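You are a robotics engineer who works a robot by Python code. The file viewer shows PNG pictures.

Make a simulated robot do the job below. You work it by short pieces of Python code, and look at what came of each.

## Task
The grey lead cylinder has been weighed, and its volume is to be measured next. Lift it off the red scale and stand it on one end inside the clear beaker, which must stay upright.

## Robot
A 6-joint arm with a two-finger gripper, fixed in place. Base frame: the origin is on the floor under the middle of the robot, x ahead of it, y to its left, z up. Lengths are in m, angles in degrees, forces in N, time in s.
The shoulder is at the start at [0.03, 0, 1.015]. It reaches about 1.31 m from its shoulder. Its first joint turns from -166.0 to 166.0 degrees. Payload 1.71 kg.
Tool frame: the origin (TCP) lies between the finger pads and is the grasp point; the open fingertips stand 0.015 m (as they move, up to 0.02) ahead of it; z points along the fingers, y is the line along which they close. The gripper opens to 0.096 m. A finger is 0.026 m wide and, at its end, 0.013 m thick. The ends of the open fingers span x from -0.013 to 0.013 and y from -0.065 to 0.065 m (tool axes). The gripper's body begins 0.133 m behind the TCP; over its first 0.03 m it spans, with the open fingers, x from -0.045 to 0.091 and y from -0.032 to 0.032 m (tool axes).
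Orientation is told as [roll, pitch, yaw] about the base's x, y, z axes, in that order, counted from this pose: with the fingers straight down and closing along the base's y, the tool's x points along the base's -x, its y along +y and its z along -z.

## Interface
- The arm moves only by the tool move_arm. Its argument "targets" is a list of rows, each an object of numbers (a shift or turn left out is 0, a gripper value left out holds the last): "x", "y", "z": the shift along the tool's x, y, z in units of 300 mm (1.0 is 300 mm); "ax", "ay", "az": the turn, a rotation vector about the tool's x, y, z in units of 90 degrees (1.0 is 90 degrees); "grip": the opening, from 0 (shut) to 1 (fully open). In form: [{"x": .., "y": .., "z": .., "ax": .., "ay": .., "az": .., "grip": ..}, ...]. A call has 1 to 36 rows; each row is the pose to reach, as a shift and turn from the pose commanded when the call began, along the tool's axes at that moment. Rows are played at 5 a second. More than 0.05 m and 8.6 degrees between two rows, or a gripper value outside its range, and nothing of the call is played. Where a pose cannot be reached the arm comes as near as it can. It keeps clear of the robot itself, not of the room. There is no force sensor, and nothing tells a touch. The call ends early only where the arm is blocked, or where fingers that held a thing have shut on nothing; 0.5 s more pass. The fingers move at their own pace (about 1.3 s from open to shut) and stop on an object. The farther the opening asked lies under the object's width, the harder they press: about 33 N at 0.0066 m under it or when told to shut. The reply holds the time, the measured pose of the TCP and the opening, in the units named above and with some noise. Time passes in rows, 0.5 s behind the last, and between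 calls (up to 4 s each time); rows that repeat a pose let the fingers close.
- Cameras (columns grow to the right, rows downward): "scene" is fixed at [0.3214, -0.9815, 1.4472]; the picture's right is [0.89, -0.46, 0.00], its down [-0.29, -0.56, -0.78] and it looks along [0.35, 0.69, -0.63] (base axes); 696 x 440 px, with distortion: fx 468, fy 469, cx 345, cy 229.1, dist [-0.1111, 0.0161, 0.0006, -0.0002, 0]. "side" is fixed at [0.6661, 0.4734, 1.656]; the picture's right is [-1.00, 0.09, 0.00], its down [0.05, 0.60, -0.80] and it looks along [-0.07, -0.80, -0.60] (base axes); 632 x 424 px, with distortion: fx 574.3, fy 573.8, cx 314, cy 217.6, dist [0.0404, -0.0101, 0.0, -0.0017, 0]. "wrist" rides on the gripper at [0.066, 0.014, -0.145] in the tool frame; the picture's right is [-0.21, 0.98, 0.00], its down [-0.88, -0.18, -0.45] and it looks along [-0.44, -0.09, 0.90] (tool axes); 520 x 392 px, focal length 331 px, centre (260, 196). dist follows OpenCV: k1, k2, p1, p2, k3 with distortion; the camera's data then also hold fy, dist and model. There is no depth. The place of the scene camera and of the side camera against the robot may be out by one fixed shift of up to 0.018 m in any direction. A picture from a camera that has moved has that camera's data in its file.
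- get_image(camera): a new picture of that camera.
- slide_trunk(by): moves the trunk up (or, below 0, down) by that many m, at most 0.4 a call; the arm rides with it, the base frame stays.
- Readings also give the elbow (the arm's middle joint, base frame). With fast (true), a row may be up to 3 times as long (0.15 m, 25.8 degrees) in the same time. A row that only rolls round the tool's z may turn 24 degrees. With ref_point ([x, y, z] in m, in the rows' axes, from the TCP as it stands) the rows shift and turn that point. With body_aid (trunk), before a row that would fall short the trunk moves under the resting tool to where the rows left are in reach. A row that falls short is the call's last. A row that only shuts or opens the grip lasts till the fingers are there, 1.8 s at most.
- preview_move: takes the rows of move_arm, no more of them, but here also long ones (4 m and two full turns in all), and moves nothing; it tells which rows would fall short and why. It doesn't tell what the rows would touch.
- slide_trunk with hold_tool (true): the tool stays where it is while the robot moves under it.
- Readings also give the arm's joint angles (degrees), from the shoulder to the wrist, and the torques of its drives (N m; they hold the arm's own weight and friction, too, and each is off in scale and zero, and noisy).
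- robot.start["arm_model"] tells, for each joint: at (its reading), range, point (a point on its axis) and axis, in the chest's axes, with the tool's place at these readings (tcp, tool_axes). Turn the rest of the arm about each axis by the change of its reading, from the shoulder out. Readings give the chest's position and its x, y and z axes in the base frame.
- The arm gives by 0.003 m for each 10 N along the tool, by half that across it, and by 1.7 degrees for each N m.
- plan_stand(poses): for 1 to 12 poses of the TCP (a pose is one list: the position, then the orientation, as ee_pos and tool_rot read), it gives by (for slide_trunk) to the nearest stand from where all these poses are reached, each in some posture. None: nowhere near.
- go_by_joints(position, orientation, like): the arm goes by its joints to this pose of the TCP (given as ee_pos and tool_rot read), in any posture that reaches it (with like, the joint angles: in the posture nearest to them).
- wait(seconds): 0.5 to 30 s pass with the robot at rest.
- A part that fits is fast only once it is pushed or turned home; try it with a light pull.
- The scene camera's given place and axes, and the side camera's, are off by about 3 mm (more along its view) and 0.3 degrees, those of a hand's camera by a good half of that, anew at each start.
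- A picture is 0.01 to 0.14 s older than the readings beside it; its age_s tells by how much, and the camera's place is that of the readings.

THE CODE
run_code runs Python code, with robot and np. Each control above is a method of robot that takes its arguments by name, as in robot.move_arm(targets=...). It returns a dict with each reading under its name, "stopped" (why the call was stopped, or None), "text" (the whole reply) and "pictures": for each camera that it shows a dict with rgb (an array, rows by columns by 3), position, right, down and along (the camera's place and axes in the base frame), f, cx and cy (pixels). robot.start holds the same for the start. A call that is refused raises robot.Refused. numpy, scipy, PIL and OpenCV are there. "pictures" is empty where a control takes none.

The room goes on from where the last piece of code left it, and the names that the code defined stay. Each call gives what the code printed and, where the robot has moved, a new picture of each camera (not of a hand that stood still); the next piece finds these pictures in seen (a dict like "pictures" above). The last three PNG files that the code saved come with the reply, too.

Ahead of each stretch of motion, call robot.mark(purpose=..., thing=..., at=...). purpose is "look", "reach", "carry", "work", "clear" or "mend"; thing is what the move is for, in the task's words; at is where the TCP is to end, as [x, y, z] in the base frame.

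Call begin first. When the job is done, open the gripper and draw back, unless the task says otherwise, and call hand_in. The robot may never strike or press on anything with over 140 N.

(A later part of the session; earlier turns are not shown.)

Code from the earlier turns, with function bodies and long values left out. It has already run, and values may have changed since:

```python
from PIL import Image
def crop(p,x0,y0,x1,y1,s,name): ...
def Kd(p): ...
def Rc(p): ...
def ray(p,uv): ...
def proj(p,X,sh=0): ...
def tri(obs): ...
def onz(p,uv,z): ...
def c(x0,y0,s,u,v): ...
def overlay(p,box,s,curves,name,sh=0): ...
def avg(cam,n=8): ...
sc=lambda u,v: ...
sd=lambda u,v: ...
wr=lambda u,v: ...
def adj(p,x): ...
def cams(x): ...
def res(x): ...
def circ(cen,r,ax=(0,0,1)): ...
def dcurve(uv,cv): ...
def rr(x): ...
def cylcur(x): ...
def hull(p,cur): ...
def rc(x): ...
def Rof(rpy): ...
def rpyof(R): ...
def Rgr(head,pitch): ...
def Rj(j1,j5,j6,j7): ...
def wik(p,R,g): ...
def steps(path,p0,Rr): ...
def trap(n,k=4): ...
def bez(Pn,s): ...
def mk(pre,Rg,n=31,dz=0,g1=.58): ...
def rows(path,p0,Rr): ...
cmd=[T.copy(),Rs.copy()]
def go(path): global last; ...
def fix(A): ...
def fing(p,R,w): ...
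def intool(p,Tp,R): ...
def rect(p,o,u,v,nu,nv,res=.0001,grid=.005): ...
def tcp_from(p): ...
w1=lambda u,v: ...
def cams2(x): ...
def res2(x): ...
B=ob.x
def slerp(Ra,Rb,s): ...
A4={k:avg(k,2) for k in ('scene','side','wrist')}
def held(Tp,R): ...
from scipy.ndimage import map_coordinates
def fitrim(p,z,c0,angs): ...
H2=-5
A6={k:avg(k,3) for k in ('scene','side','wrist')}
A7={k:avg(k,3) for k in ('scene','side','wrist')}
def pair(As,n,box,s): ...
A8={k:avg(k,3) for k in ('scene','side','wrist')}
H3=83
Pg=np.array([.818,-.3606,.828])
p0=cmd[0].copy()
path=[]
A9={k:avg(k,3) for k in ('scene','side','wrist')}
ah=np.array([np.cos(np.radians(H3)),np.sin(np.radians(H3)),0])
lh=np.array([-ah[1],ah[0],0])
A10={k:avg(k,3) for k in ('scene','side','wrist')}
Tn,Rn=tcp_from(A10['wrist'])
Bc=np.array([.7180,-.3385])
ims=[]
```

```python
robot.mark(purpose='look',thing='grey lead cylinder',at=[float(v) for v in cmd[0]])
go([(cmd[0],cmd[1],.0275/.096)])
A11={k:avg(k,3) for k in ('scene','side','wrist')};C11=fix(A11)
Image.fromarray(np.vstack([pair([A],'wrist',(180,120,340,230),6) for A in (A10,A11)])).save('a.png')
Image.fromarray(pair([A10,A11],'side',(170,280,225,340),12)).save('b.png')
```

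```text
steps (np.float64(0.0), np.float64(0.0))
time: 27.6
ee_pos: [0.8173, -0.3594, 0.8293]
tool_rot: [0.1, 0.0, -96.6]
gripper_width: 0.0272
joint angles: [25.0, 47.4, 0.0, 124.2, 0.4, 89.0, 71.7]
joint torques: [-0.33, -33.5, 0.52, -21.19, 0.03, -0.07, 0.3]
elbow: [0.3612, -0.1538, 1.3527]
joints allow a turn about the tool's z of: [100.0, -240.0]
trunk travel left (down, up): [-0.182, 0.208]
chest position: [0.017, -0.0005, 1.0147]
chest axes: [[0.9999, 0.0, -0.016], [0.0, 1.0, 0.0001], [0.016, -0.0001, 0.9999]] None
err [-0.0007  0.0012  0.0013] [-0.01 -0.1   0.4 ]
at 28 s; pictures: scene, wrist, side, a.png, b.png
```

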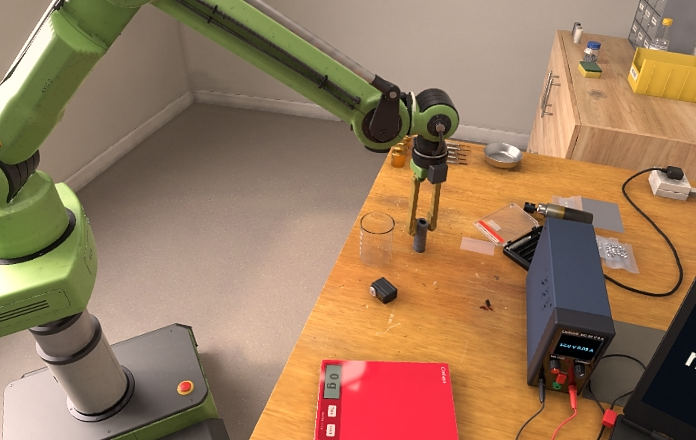

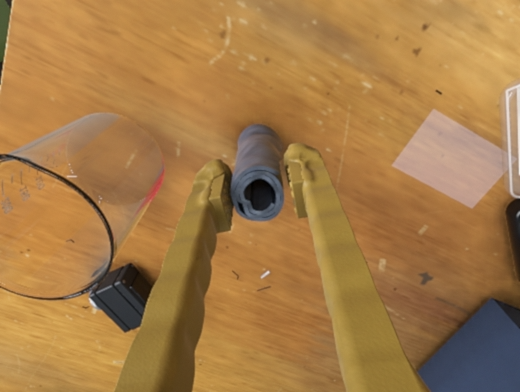

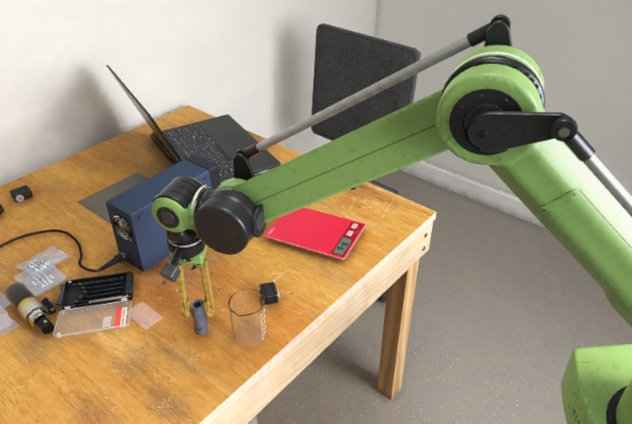

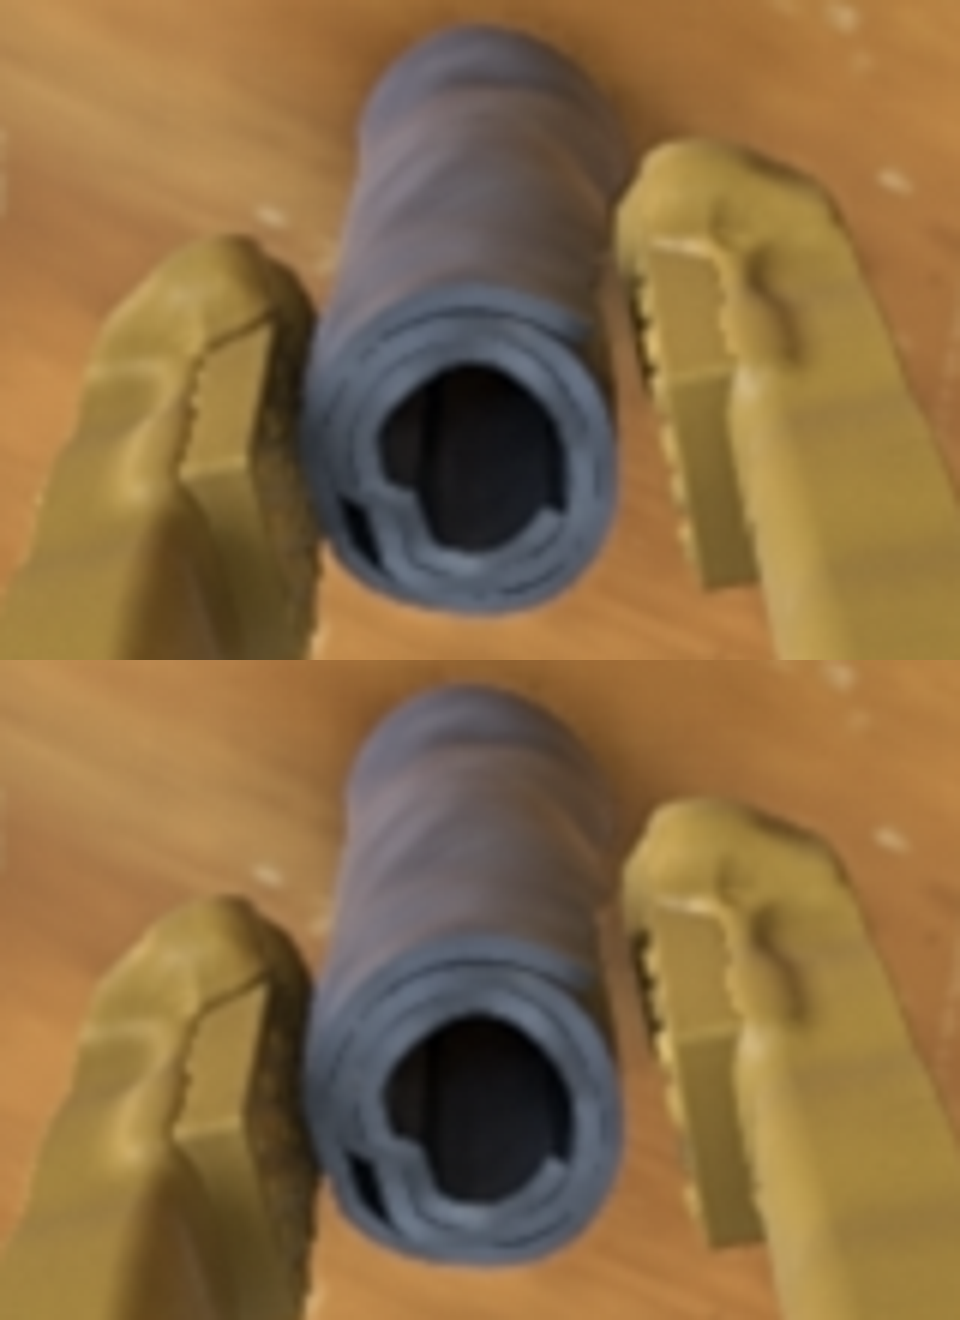

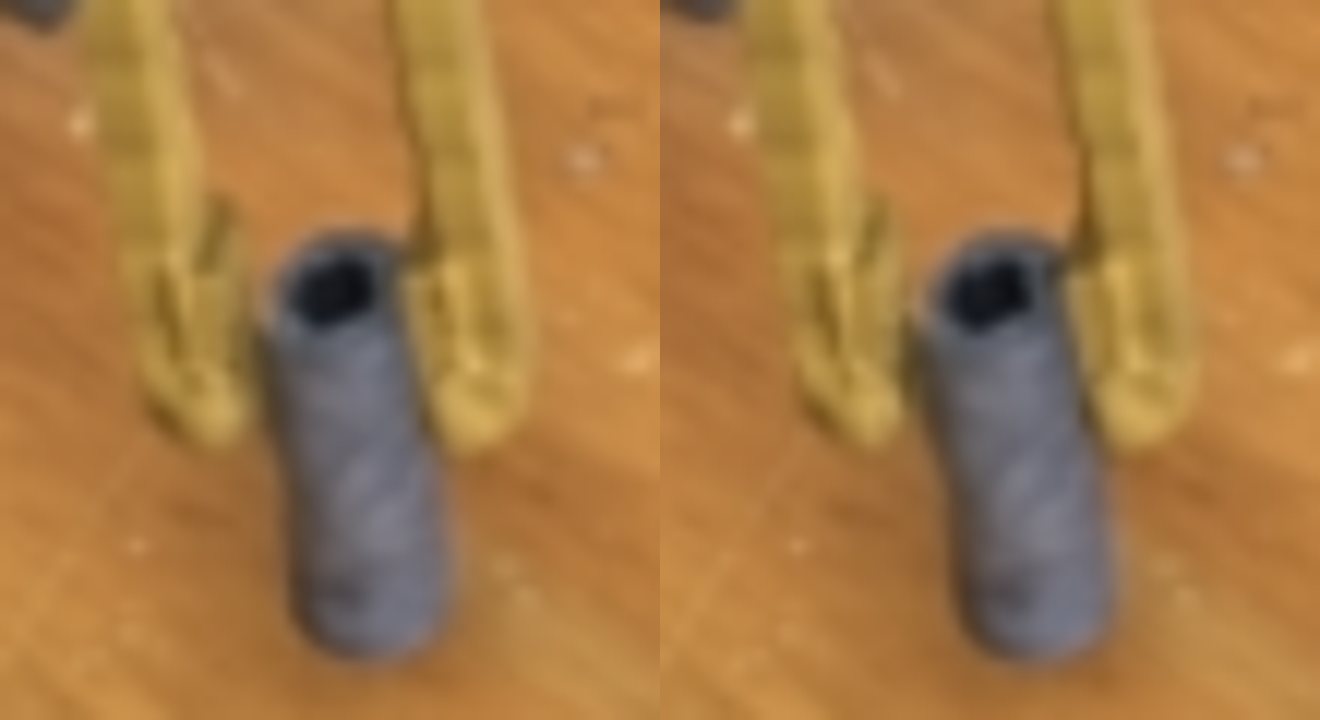

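```python
from scipy.ndimage import gaussian_filter1d
Wt=intool(A11['wrist'],*tcp_from(A11['wrist']))
def span(A,w,zs=(.010,.003,-.010,-.020)):
    p=dict(Wt);p['rgb']=A['wrist']['rgb'];out=[]
    for z in zs:
        e=[]
        for sg in(-1,1):
            y0=.031+(w-.0272)/2*(z+.115)/.115;ys=np.arange(y0-.004,y0+.004,.00002);prof=0
            for dz in np.linspace(-.002,.002,9):
                uv=proj(p,np.c_[ys*0+.008,sg*ys,ys*0+z+dz]);prof=prof+np.array([map_coordinates(p['rgb'][...,k].astype(float),[uv[:,1],uv[:,0]],order=3) for k in range(3)])
            v=(prof[0]-prof[1])/(prof[0]+prof[1]);d=gaussian_filter1d(v,10,order=1);d[:40]=0;d[-40:]=0;e.append(ys[np.argmax(d)])
        out.append((round(1000*(e[0]+e[1]),2),round(500*(e[1]-e[0]),2)))
    return np.array(out).T
for n,A,w in(('A4',A4,.0283),('A8',A8,.048),('A9',A9,.0403),('A10',A10,.0272),('A11',A11,.0275)):print(n,span(A,w).tolist())
```

```text
A4 [[63.5, 63.43, 61.66, 62.29], [-0.09, -0.21, 0.15, -0.13]]
A8 [[79.49, 79.66, 76.21, 75.1], [0.2, -0.24, 0.11, -0.04]]
A9 [[76.06, 75.12, 71.9, 71.92], [-0.99, -0.78, -0.01, -0.43]]
A10 [[62.24, 61.94, 61.44, 61.3], [-0.94, -0.65, -0.36, -0.51]]
A11 [[63.21, 62.89, 62.57, 61.95], [-0.88, -0.67, -0.57, -0.45]]
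at 28 s; pictures: none, as the robot has not moved
```

```python
Pb=np.array([.7198,-.3400,.879])
robot.mark(purpose='carry',thing='grey lead cylinder',at=[.7198,-.340,.831])
go([(cmd[0],cmd[1],.17)])
p0=cmd[0].copy();H=.952
dense=np.array([bez([p0,[p0[0],p0[1],H-.03],[p0[0],p0[1],H],[(p0[0]+Pb[0])/2,(p0[1]+Pb[1])/2,H]],s) for s in np.linspace(0,1,100)]+[bez([[(p0[0]+Pb[0])/2,(p0[1]+Pb[1])/2,H],[Pb[0],Pb[1],H],[Pb[0],Pb[1],H],[Pb[0],Pb[1],H-.02],Pb],s) for s in np.linspace(0,1,100)[1:]])
L=np.r_[0,np.cumsum(np.linalg.norm(np.diff(dense,axis=0),axis=1))]
path=[(np.array([np.interp(s*L[-1],L,dense[:,k]) for k in range(3)]),cmd[1],.17) for s in trap(21,4)]
for p,_,_ in path:print(round(np.linalg.norm(p[:2]-Pb[:2]),3),round(p[2]-.070,3))
assert last['gripper_width']>.024
go(path)
A12={k:avg(k,4) for k in ('scene','side','wrist')};C12=fix(A12)
Tn,Rn=tcp_from(A12['wrist']);print(Tn,rpyof(Rn))
Image.fromarray(rect(A12['wrist'],np.r_[Tn[:2],.8535]+ah*.05+lh*.05,-lh,-ah,1000,1000)).save('a.png')
Image.fromarray(np.hstack([pair([A12],'scene',(345,185,415,275),10),pair([A12],'side',(212,262,282,352),10)])).save('b.png')
```

```text
steps (np.float64(0.0), np.float64(0.0))
time: 28.4
ee_pos: [0.8173, -0.3605, 0.8289]
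tool_rot: [0.1, 0.0, -96.6]
gripper_width: 0.0272
joint angles: [25.0, 47.5, 0.0, 124.1, 0.4, 89.1, 71.7]
joint torques: [-1.3, -32.79, 1.23, -20.22, 0.29, -0.28, 0.19]
elbow: [0.3643, -0.1574, 1.3506]
joints allow a turn about the tool's z of: [100.0, -240.0]
trunk travel left (down, up): [-0.182, 0.208]
chest position: [0.0168, -0.0005, 1.0147]
chest axes: [[0.9999, 0.0, -0.0158], [0.0, 1.0, 0.0], [0.0158, 0.0, 0.9999]] None
err [-0.0007  0.0001  0.0009] [-0.01 -0.1   0.4 ]
0.1 0.762
0.1 0.769
0.1 0.78
0.1 0.795
0.1 0.81
0.099 0.825
0.098 0.84
0.094 0.854
0.088 0.868
0.077 0.877
0.063 0.881
0.048 0.882
0.033 0.882
0.018 0.881
0.005 0.875
0.001 0.861
0.0 0.846
0.0 0.831
0.0 0.82
0.0 0.813
0.0 0.809
steps (np.float64(0.0148797754457), np.float64(0.0))
time: 33.0
ee_pos: [0.7185, -0.3391, 0.8772]
tool_rot: [0.1, 0.0, -96.6]
gripper_width: 0.0272
joint angles: [26.8, 35.0, 0.0, 127.9, 0.4, 89.1, 69.9]
joint torques: [-0.85, -28.71, 2.08, -21.83, 0.18, -0.21, 0.16]
elbow: [0.2858, -0.1265, 1.4264]
joints allow a turn about the tool's z of: [100.0, -240.0]
trunk travel left (down, up): [-0.182, 0.208]
chest position: [0.0169, -0.0006, 1.0147]
chest axes: [[0.9999, 0.0, -0.0159], [0.0, 1.0, 0.0001], [0.0159, -0.0001, 0.9999]] None
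err [-0.0013  0.0009 -0.0018] [-0.01 -0.1   0.4 ]
[ 0.71802826 -0.33751697  0.87775127] [ 1.76010724e-01  5.56375833e-03 -9.67996390e+01]
at 33 s; pictures: scene, wrist, side, a.png, b.png
```

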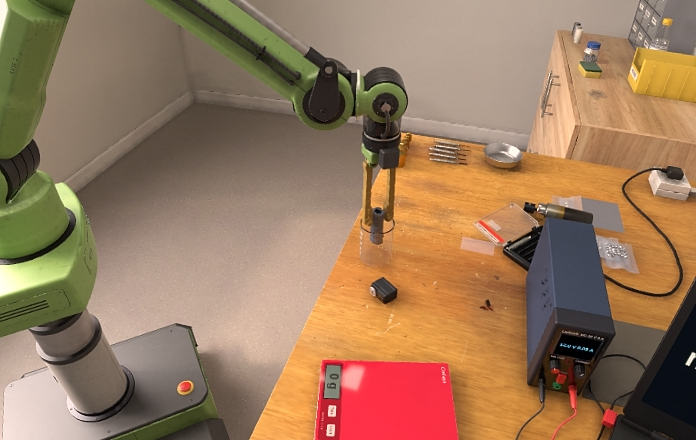

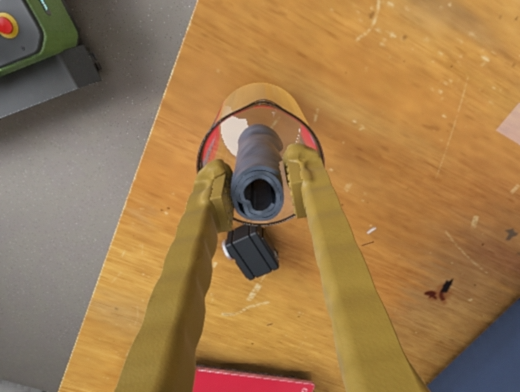

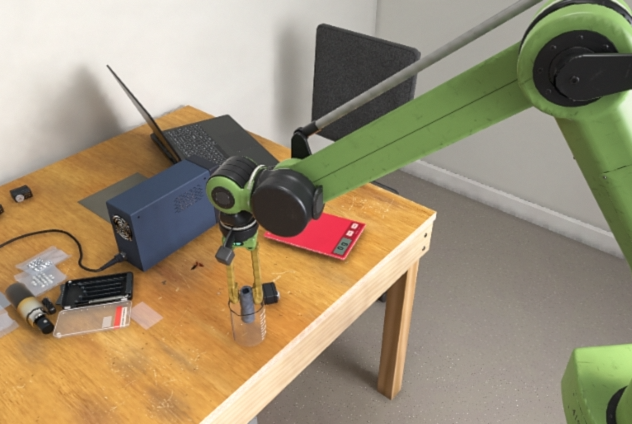

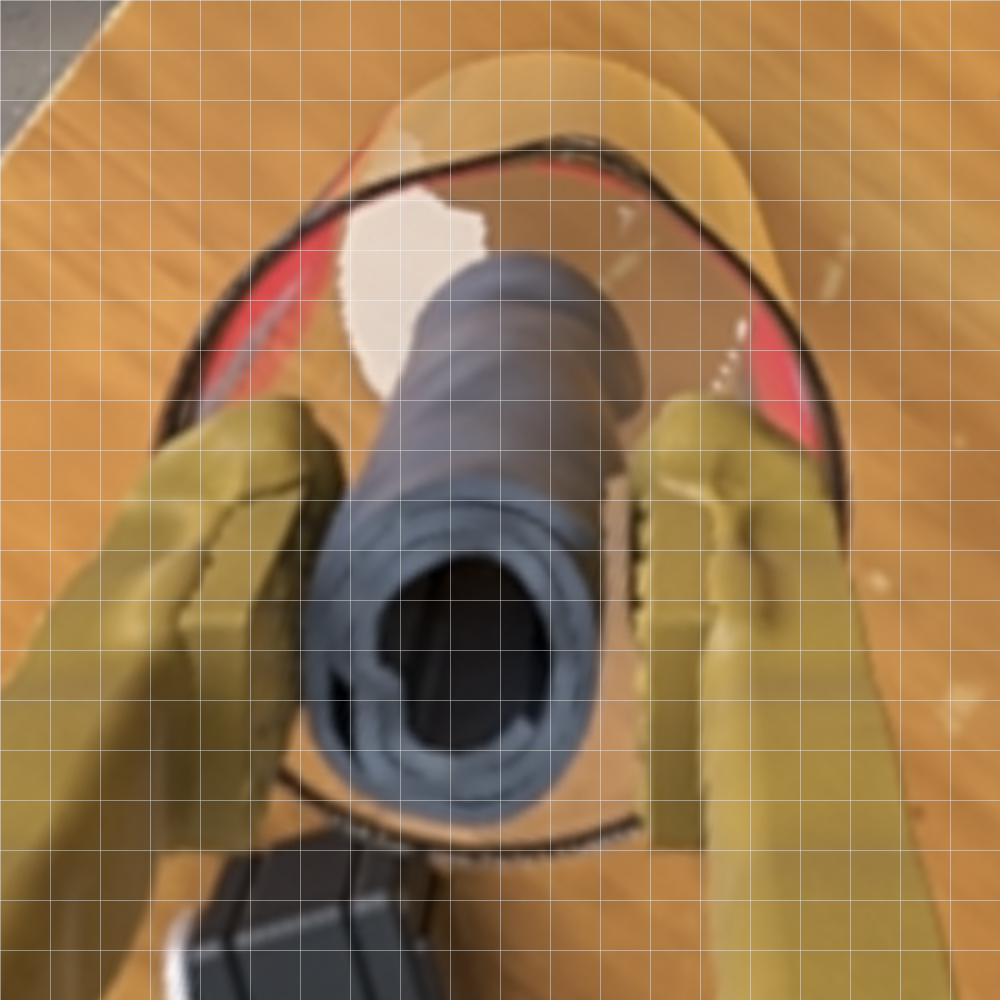

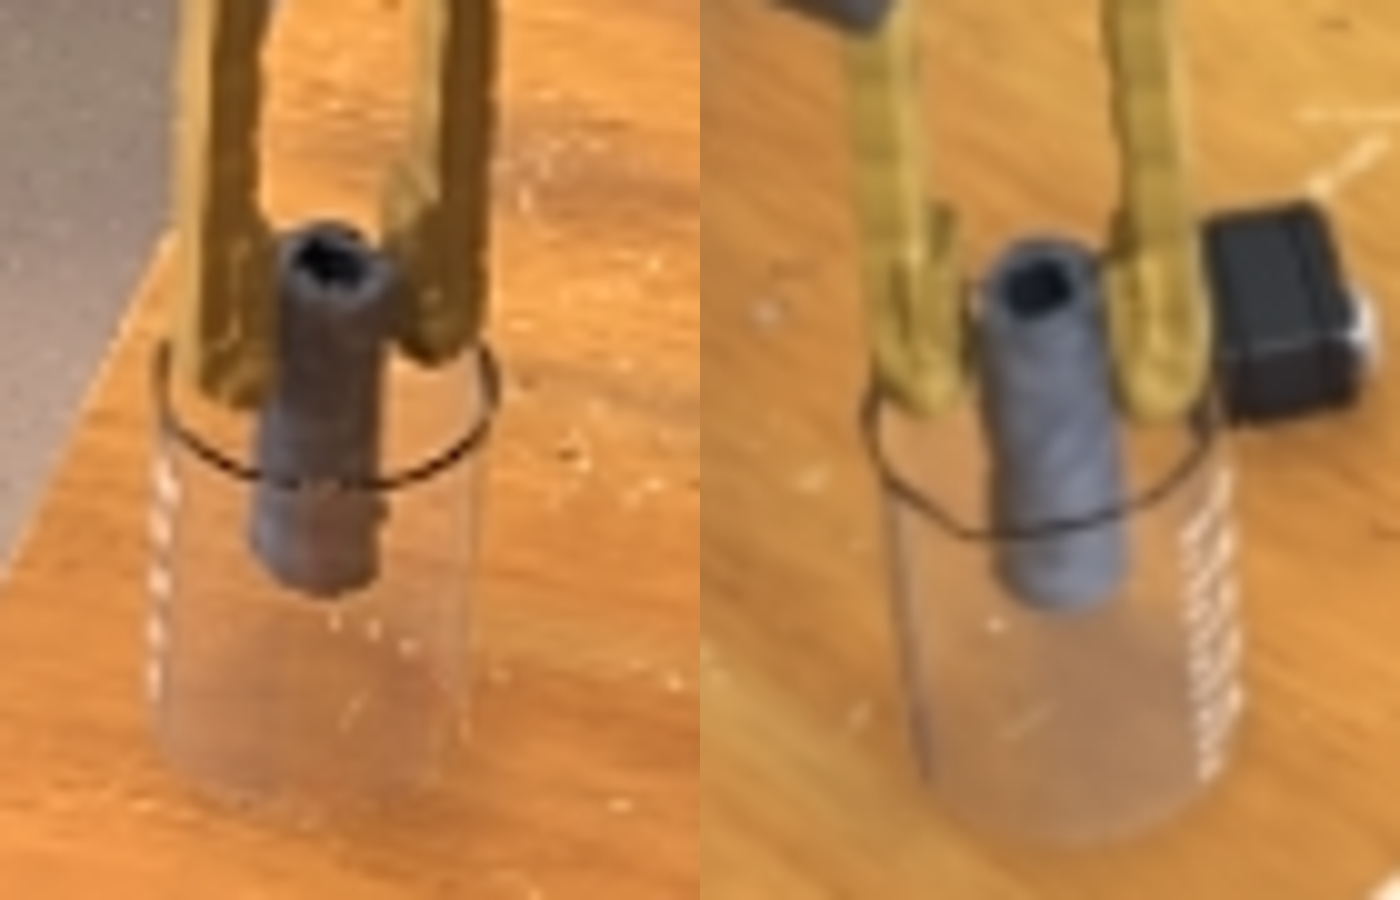

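```python
angs=[H3+d for d in (35,42,50,58,66,74,-38,-46,-54,-62,-70,-78,-86,146,150,174,180,186,192,198)]
for z in(.8525,.8535,.8545):
    x,e,ed=fitrim(A12['wrist'],z,Tn[:2],angs);d=np.r_[x[:2],0]-Tn;print(z,x,e,ed,'ahead',d@ah,'left',d@lh)
print(span(A12,.0272), 'tip offset',(Rn[:,2]*.01)@ah,(Rn[:,2]*.01)@lh)
ims=[]
for n in('scene','side'):
    v=Tn-C12[n]['position'];v[2]=0;v/=np.linalg.norm(v);u=np.array([v[1],-v[0],0])
    ims.append(rect(C12[n],np.r_[B[:2],.93]-u*.045,u,[0,0,-1],750,1000,res=.00012,grid=.015))
Image.fromarray(np.hstack(ims)).save('b.png')
```

```text
0.8525 [ 0.71782562 -0.33890633  0.03430442] [ 0.1  0.  -0.2 -0.3 -0.2 -0.1  0.3  0.1  0.1  0.1 -0.  -0.2 -0.3  0.3
  4.4  0.2  0.  -0.  -0.2 -0.3] [0.03355 0.035  ] ahead -0.001403707682354734 left 3.1808223107224154e-05
0.8535 [ 0.71794804 -0.33856554  0.03411011] [ 0.1  0.  -0.2 -0.3 -0.2 -0.1  0.3  0.1  0.1  0.1 -0.  -0.2 -0.3  0.2
  4.3  4.8 -0.  -0.1 -0.3 -0.4] [0.03335 0.0348 ] ahead -0.0010505391429638743 left -4.817155255501073e-05
0.8545 [ 0.71807202 -0.33818263  0.03391208] [ 0.1  0.  -0.2 -0.2 -0.2 -0.1  0.3  0.1  0.1  0.1 -0.  -0.2 -0.3  0.2
  4.3  5.  -0.  -0.1 -0.3 -0.4] [0.03315 0.0346 ] ahead -0.0006553649971866943 left -0.00012455948156826017
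[[63.7  62.64 60.3  61.12]
 [-0.13 -0.32 -0.09 -0.52]] tip offset 1.0784735227786238e-06 -3.0716034562862137e-05
at 33 s; pictures: b.png
```

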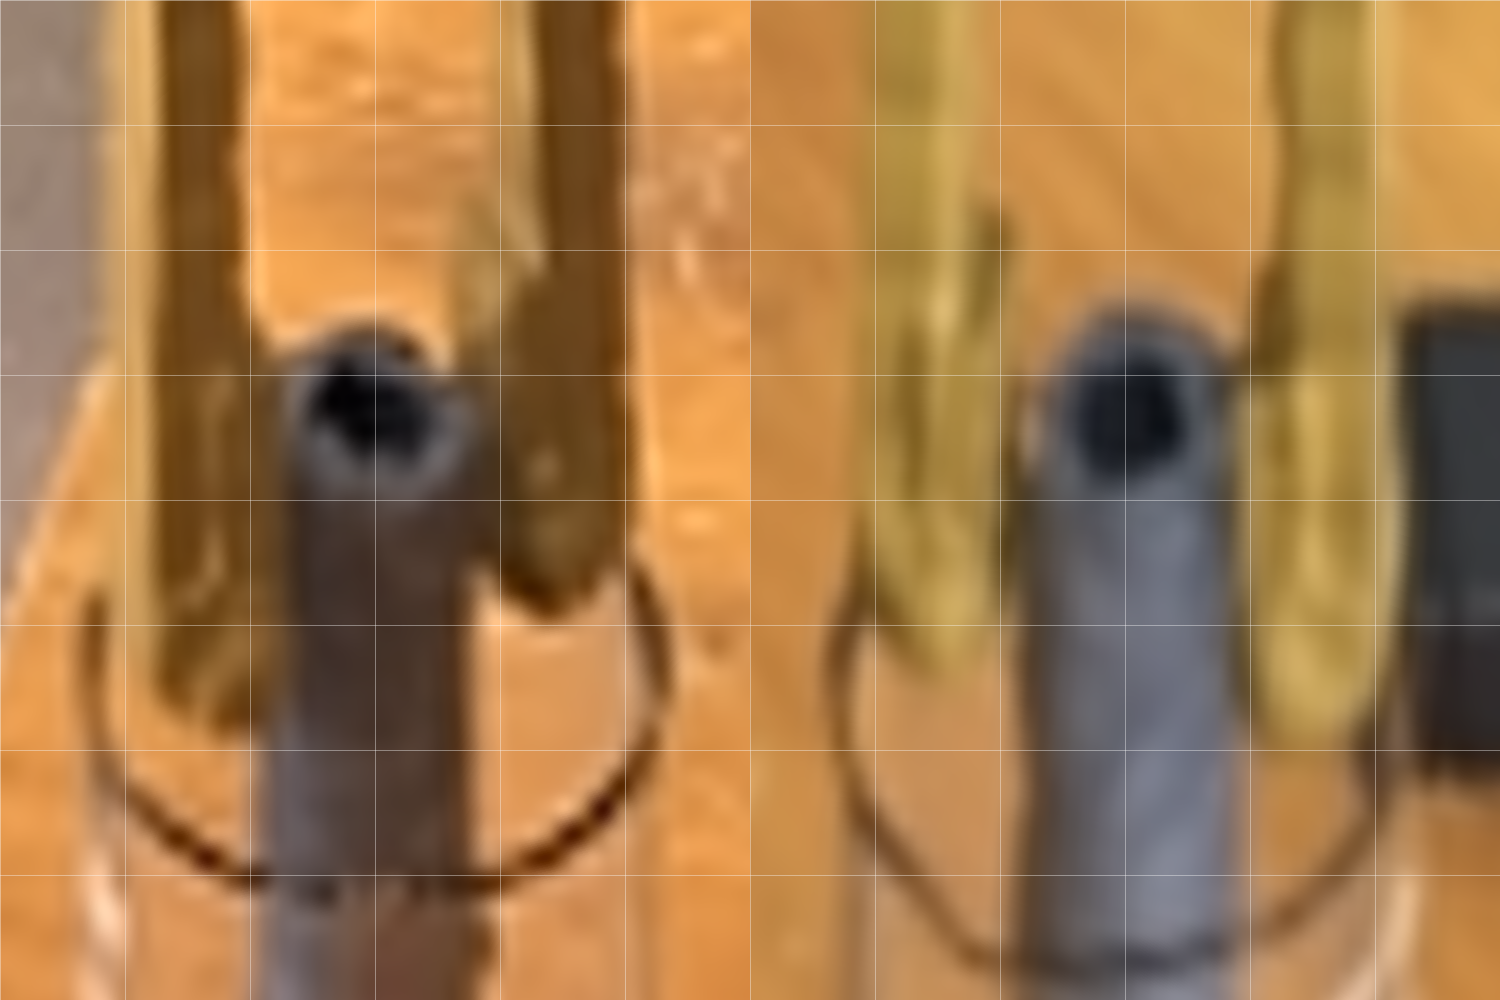

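```python
p0=cmd[0]-lh*.0007-ah*.0007
go([(p0-[0,0,d],cmd[1],.17) for d in(.002,.005,.008,.011,.014,.017,.020,.022)])
def look(name=None):
    A={k:avg(k,3) for k in ('scene','side','wrist')}
    Tn,Rn=tcp_from(A['wrist']);print(Tn,rpyof(Rn))
    Image.fromarray(rect(A['wrist'],np.r_[Tn[:2],.8535]+ah*.05+lh*.05,-lh,-ah,1000,1000)).save('a.png')
    Image.fromarray(np.hstack([pair([A],'scene',(345,185,415,275),10),pair([A],'side',(212,262,282,352),10)])).save('b.png')
    x,e,ed=fitrim(A['wrist'],.8535,Tn[:2],angs);d=np.r_[x[:2],0]-Tn;print(x,e,'ahead',d@ah,'left',d@lh)
    return A
A13=look()
```

```text
steps (np.float64(0.0030000000000000027), np.float64(0.0))
time: 34.9
ee_pos: [0.7189, -0.3386, 0.8565]
tool_rot: [0.1, 0.0, -96.6]
gripper_width: 0.0272
joint angles: [26.8, 36.6, 0.0, 129.9, 0.4, 89.1, 70.0]
joint torques: [-0.52, -28.92, 0.65, -21.57, 0.1, -0.16, 0.11]
elbow: [0.2946, -0.1341, 1.4153]
joints allow a turn about the tool's z of: [100.0, -240.0]
trunk travel left (down, up): [-0.182, 0.208]
chest position: [0.0169, -0.0006, 1.0147]
chest axes: [[0.9999, 0.0, -0.0159], [0.0, 1.0, 0.0001], [0.0159, -0.0001, 0.9999]] None
err [-0.0015  0.0022 -0.0005] [-0.01 -0.1   0.4 ]
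[ 0.71859507 -0.33837502  0.85661123] [ 2.19848801e-01 -5.53986027e-02 -9.68220984e+01]
[ 0.71754823 -0.34002026  0.03449113] [ 0.2  0.1 -0.  -0.3 -0.2 -0.5  0.5  0.3  0.2  0.  -1.8  0.  -0.3  1.5
  1.3  1.6  4.6 -1.1 -1.3 -1.4] ahead -0.0017605554734876005 left 0.000838529524557802
at 35 s; pictures: scene, wrist, side, a.png, b.png
```

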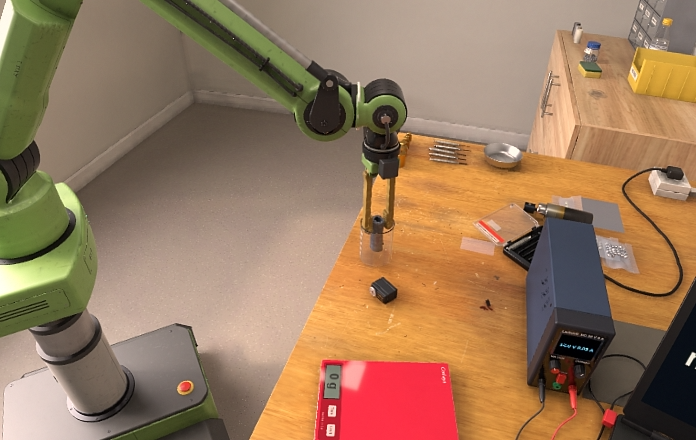

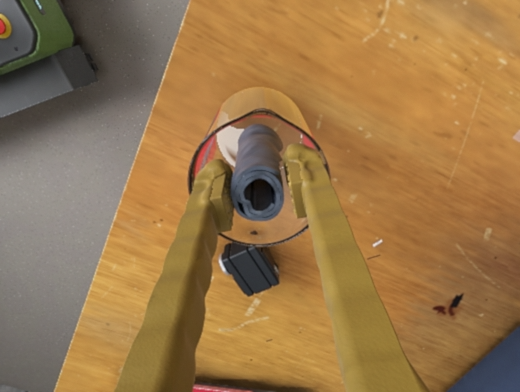

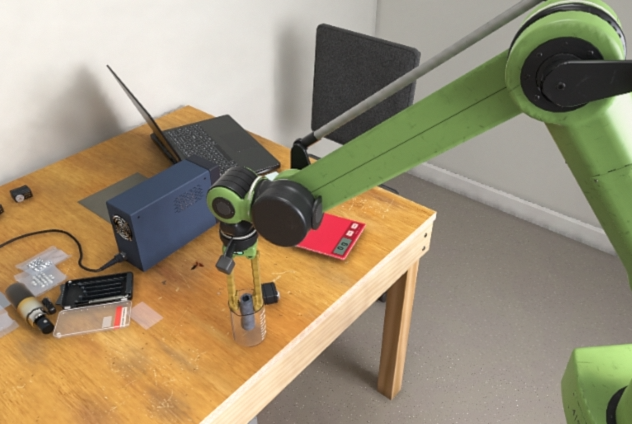

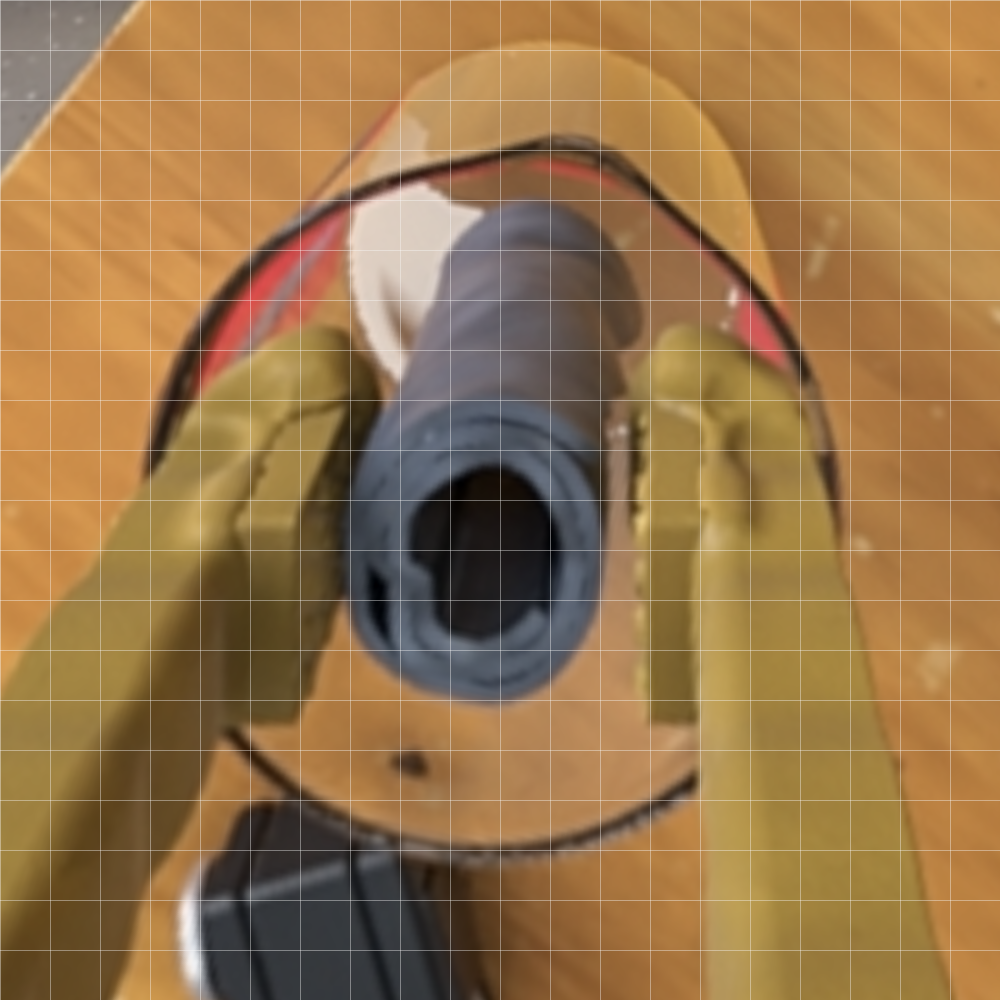

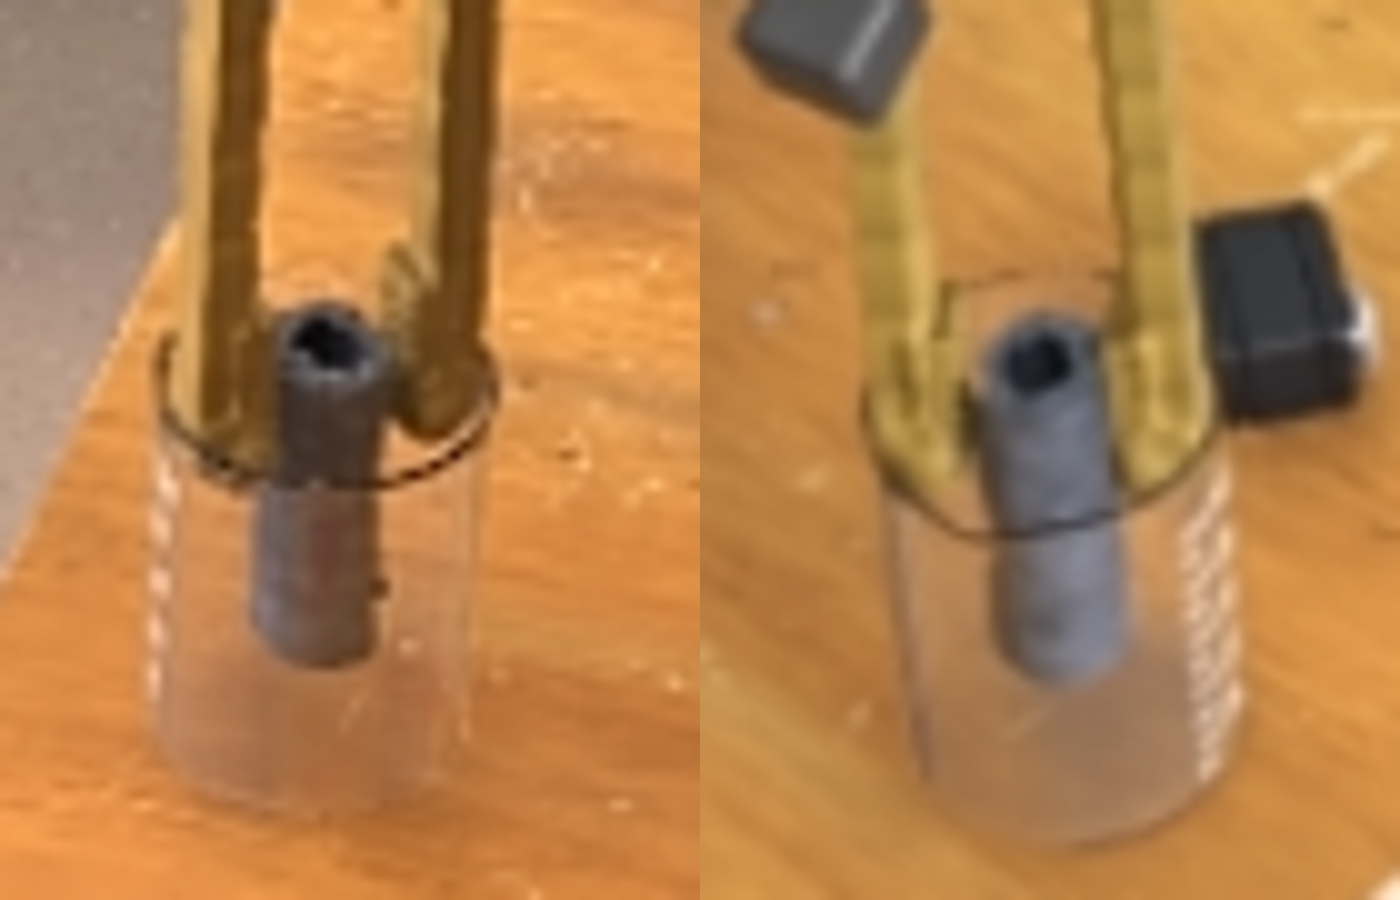

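```python
p0=cmd[0]+lh*.0001-ah*.0004
go([(np.r_[p0[:2],z],cmd[1],.17) for z in(.854,.850,.846,.842,.8385,.8355,.8335,.832,.8305)])
A14=look()
```

```text
steps (np.float64(0.0040000000000000036), np.float64(0.0))
time: 36.9
ee_pos: [0.7186, -0.3399, 0.8328]
tool_rot: [0.2, 0.0, -96.6]
gripper_width: 0.0272
joint angles: [26.8, 38.4, 0.0, 132.3, 0.5, 89.0, 69.9]
joint torques: [0.36, -27.44, 1.6, -16.09, -0.1, 0.29, 0.24]
elbow: [0.3093, -0.1404, 1.4053]
joints allow a turn about the tool's z of: [100.0, -240.0]
trunk travel left (down, up): [-0.182, 0.208]
chest position: [0.0167, -0.0005, 1.0148]
chest axes: [[0.9999, 0.0, -0.0156], [0.0, 1.0, 0.0], [0.0156, 0.0, 0.9999]] None
err [-0.0017  0.0013  0.0023] [-0.02 -0.2   0.4 ]
[ 0.71726455 -0.34005165  0.83290022] [  0.21206263   0.12963814 -96.70198703]
[ 0.71732479 -0.34037491  0.03411174] [ 0.2  0.1 -0.  -0.2 -0.4 -0.3  0.4  0.4  0.1  0.  -0.1 -0.2 -0.4  0.2
  0.2  3.8  4.9 -0.2 -0.3 -0.4] ahead -0.0003135151500165546 left -9.918666599934653e-05
at 37 s; pictures: scene, wrist, side, a.png, b.png
```

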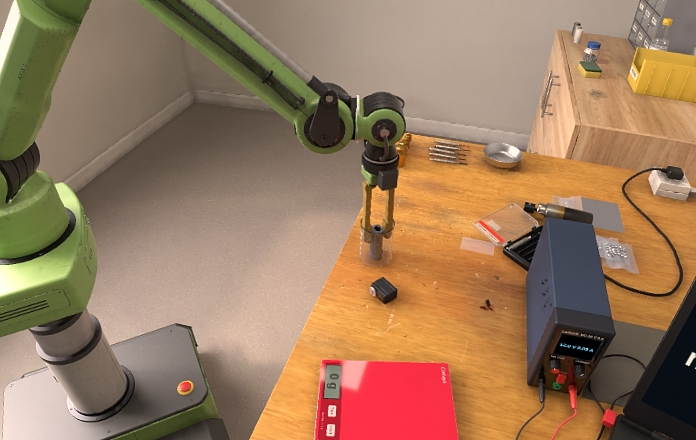

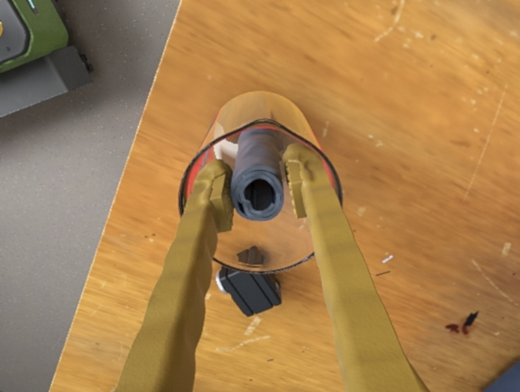

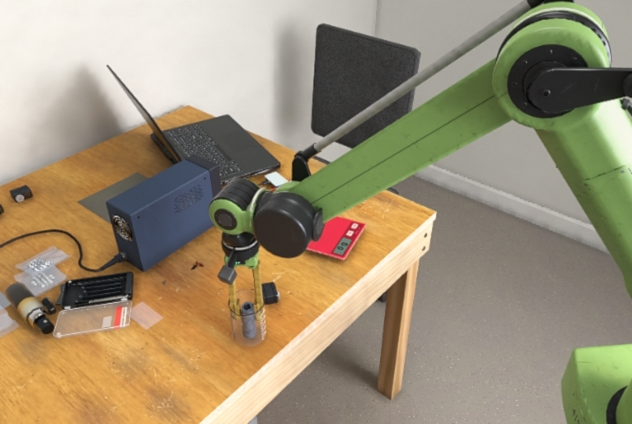

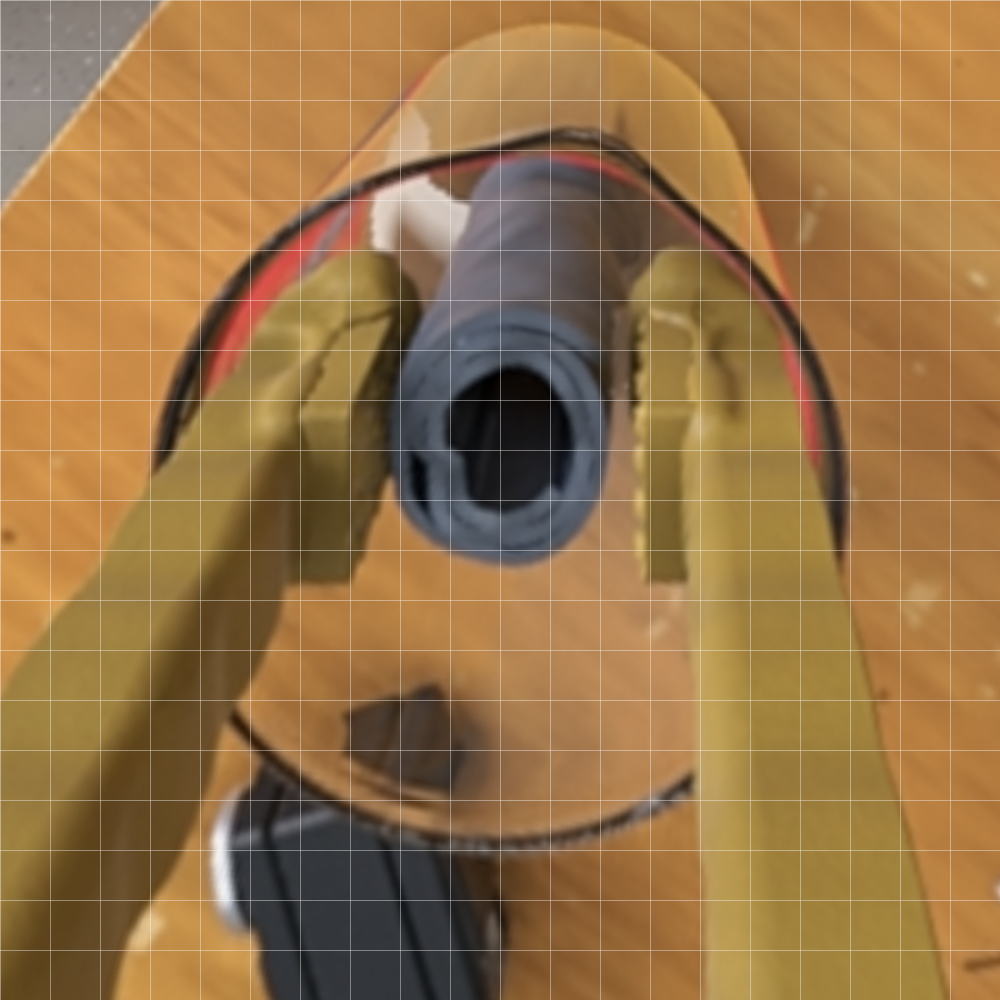

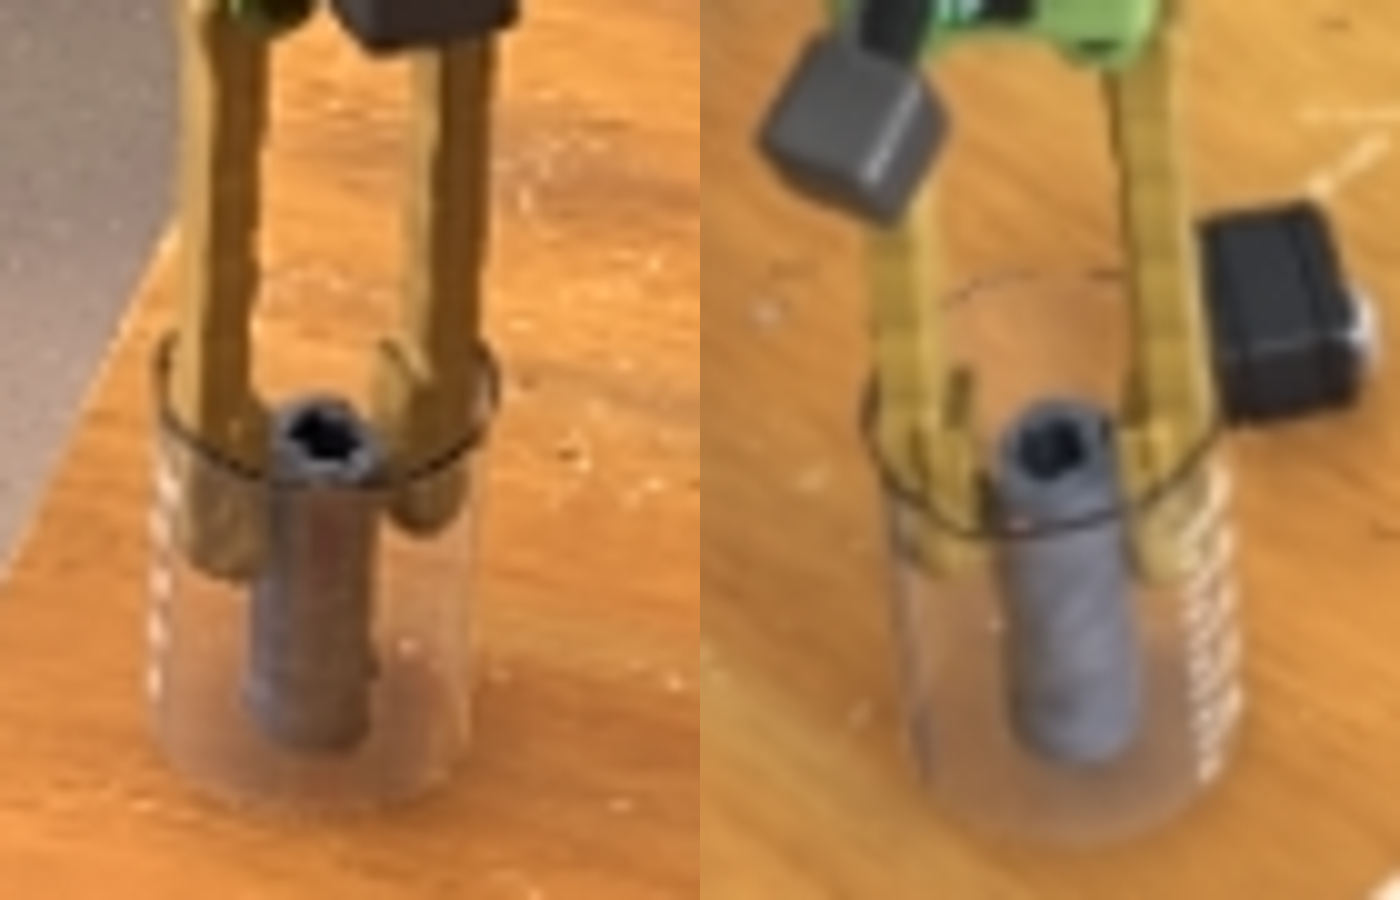

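```python
p0=cmd[0].copy();gr=.0279/.096
robot.mark(purpose='clear',thing='grey lead cylinder',at=[float(p0[0]),float(p0[1]),.97])
pz=lambda z:np.r_[p0[:2],z]
go([(pz(.8322),cmd[1],.17),(pz(.8322),cmd[1],gr)])
go([(pz(z),cmd[1],gr) for z in(.834,.836,.838)])
A15=look()
print(span(A15,.0279))
Image.fromarray(np.hstack([pair([A],'scene',(345,185,415,275),10) for A in(A14,A15)])).save('c.png')
```

```text
steps (np.float64(0.0017000000000000348), np.float64(0.0))
time: 38.2
ee_pos: [0.719, -0.34, 0.833]
tool_rot: [0.0, 0.0, -96.6]
gripper_width: 0.0272
joint angles: [26.8, 38.5, 0.0, 132.1, 0.4, 89.2, 69.9]
joint torques: [0.11, -28.71, 1.57, -19.72, -0.29, -0.55, 0.2]
elbow: [0.3076, -0.1404, 1.4053]
joints allow a turn about the tool's z of: [100.0, -240.0]
trunk travel left (down, up): [-0.182, 0.208]
chest position: [0.0167, -0.0004, 1.0148]
chest axes: [[0.9999, 0.0, -0.0157], [0.0, 1.0, -0.0001], [0.0157, 0.0001, 0.9999]] None
err [-0.0013  0.0012  0.0008] [-0.   0.   0.4]
steps (np.float64(0.0020000000000000018), np.float64(0.0))
time: 39.4
ee_pos: [0.7194, -0.3386, 0.8376]
tool_rot: [0.2, -0.1, -96.7]
gripper_width: 0.0272
joint angles: [26.8, 38.1, 0.0, 131.8, 0.3, 88.9, 70.0]
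joint torques: [-0.98, -29.7, 1.57, -21.05, 0.06, -0.08, 0.32]
elbow: [0.3059, -0.1372, 1.4067]
joints allow a turn about the tool's z of: [100.0, -240.0]
trunk travel left (down, up): [-0.182, 0.208]
chest position: [0.017, -0.0006, 1.0147]
chest axes: [[0.9999, 0.0, -0.016], [0.0, 1.0, 0.0001], [0.016, -0.0001, 0.9999]] None
err [-0.0009  0.0026 -0.0004] [-0.12 -0.19  0.3 ]
[ 0.71991432 -0.34004994  0.83800463] [  0.28475729  -0.23542807 -96.81307524]
[ 0.7189904  -0.34133663  0.03470948] [ 0.2  0.4 -0.1 -0.3 -0.5 -0.5  0.4  0.2  0.2  0.  -0.2 -0.3 -0.3  2.6
 -0.   4.   2.8 -0.1 -0.3 -0.2] ahead -0.0013896977708463601 left 0.0007602275405529895
[[63.94 61.74 61.38 63.54]
 [-0.63 -1.39 -0.27 -1.2 ]]
at 39 s; pictures: scene, wrist, side, a.png, b.png, c.png
```

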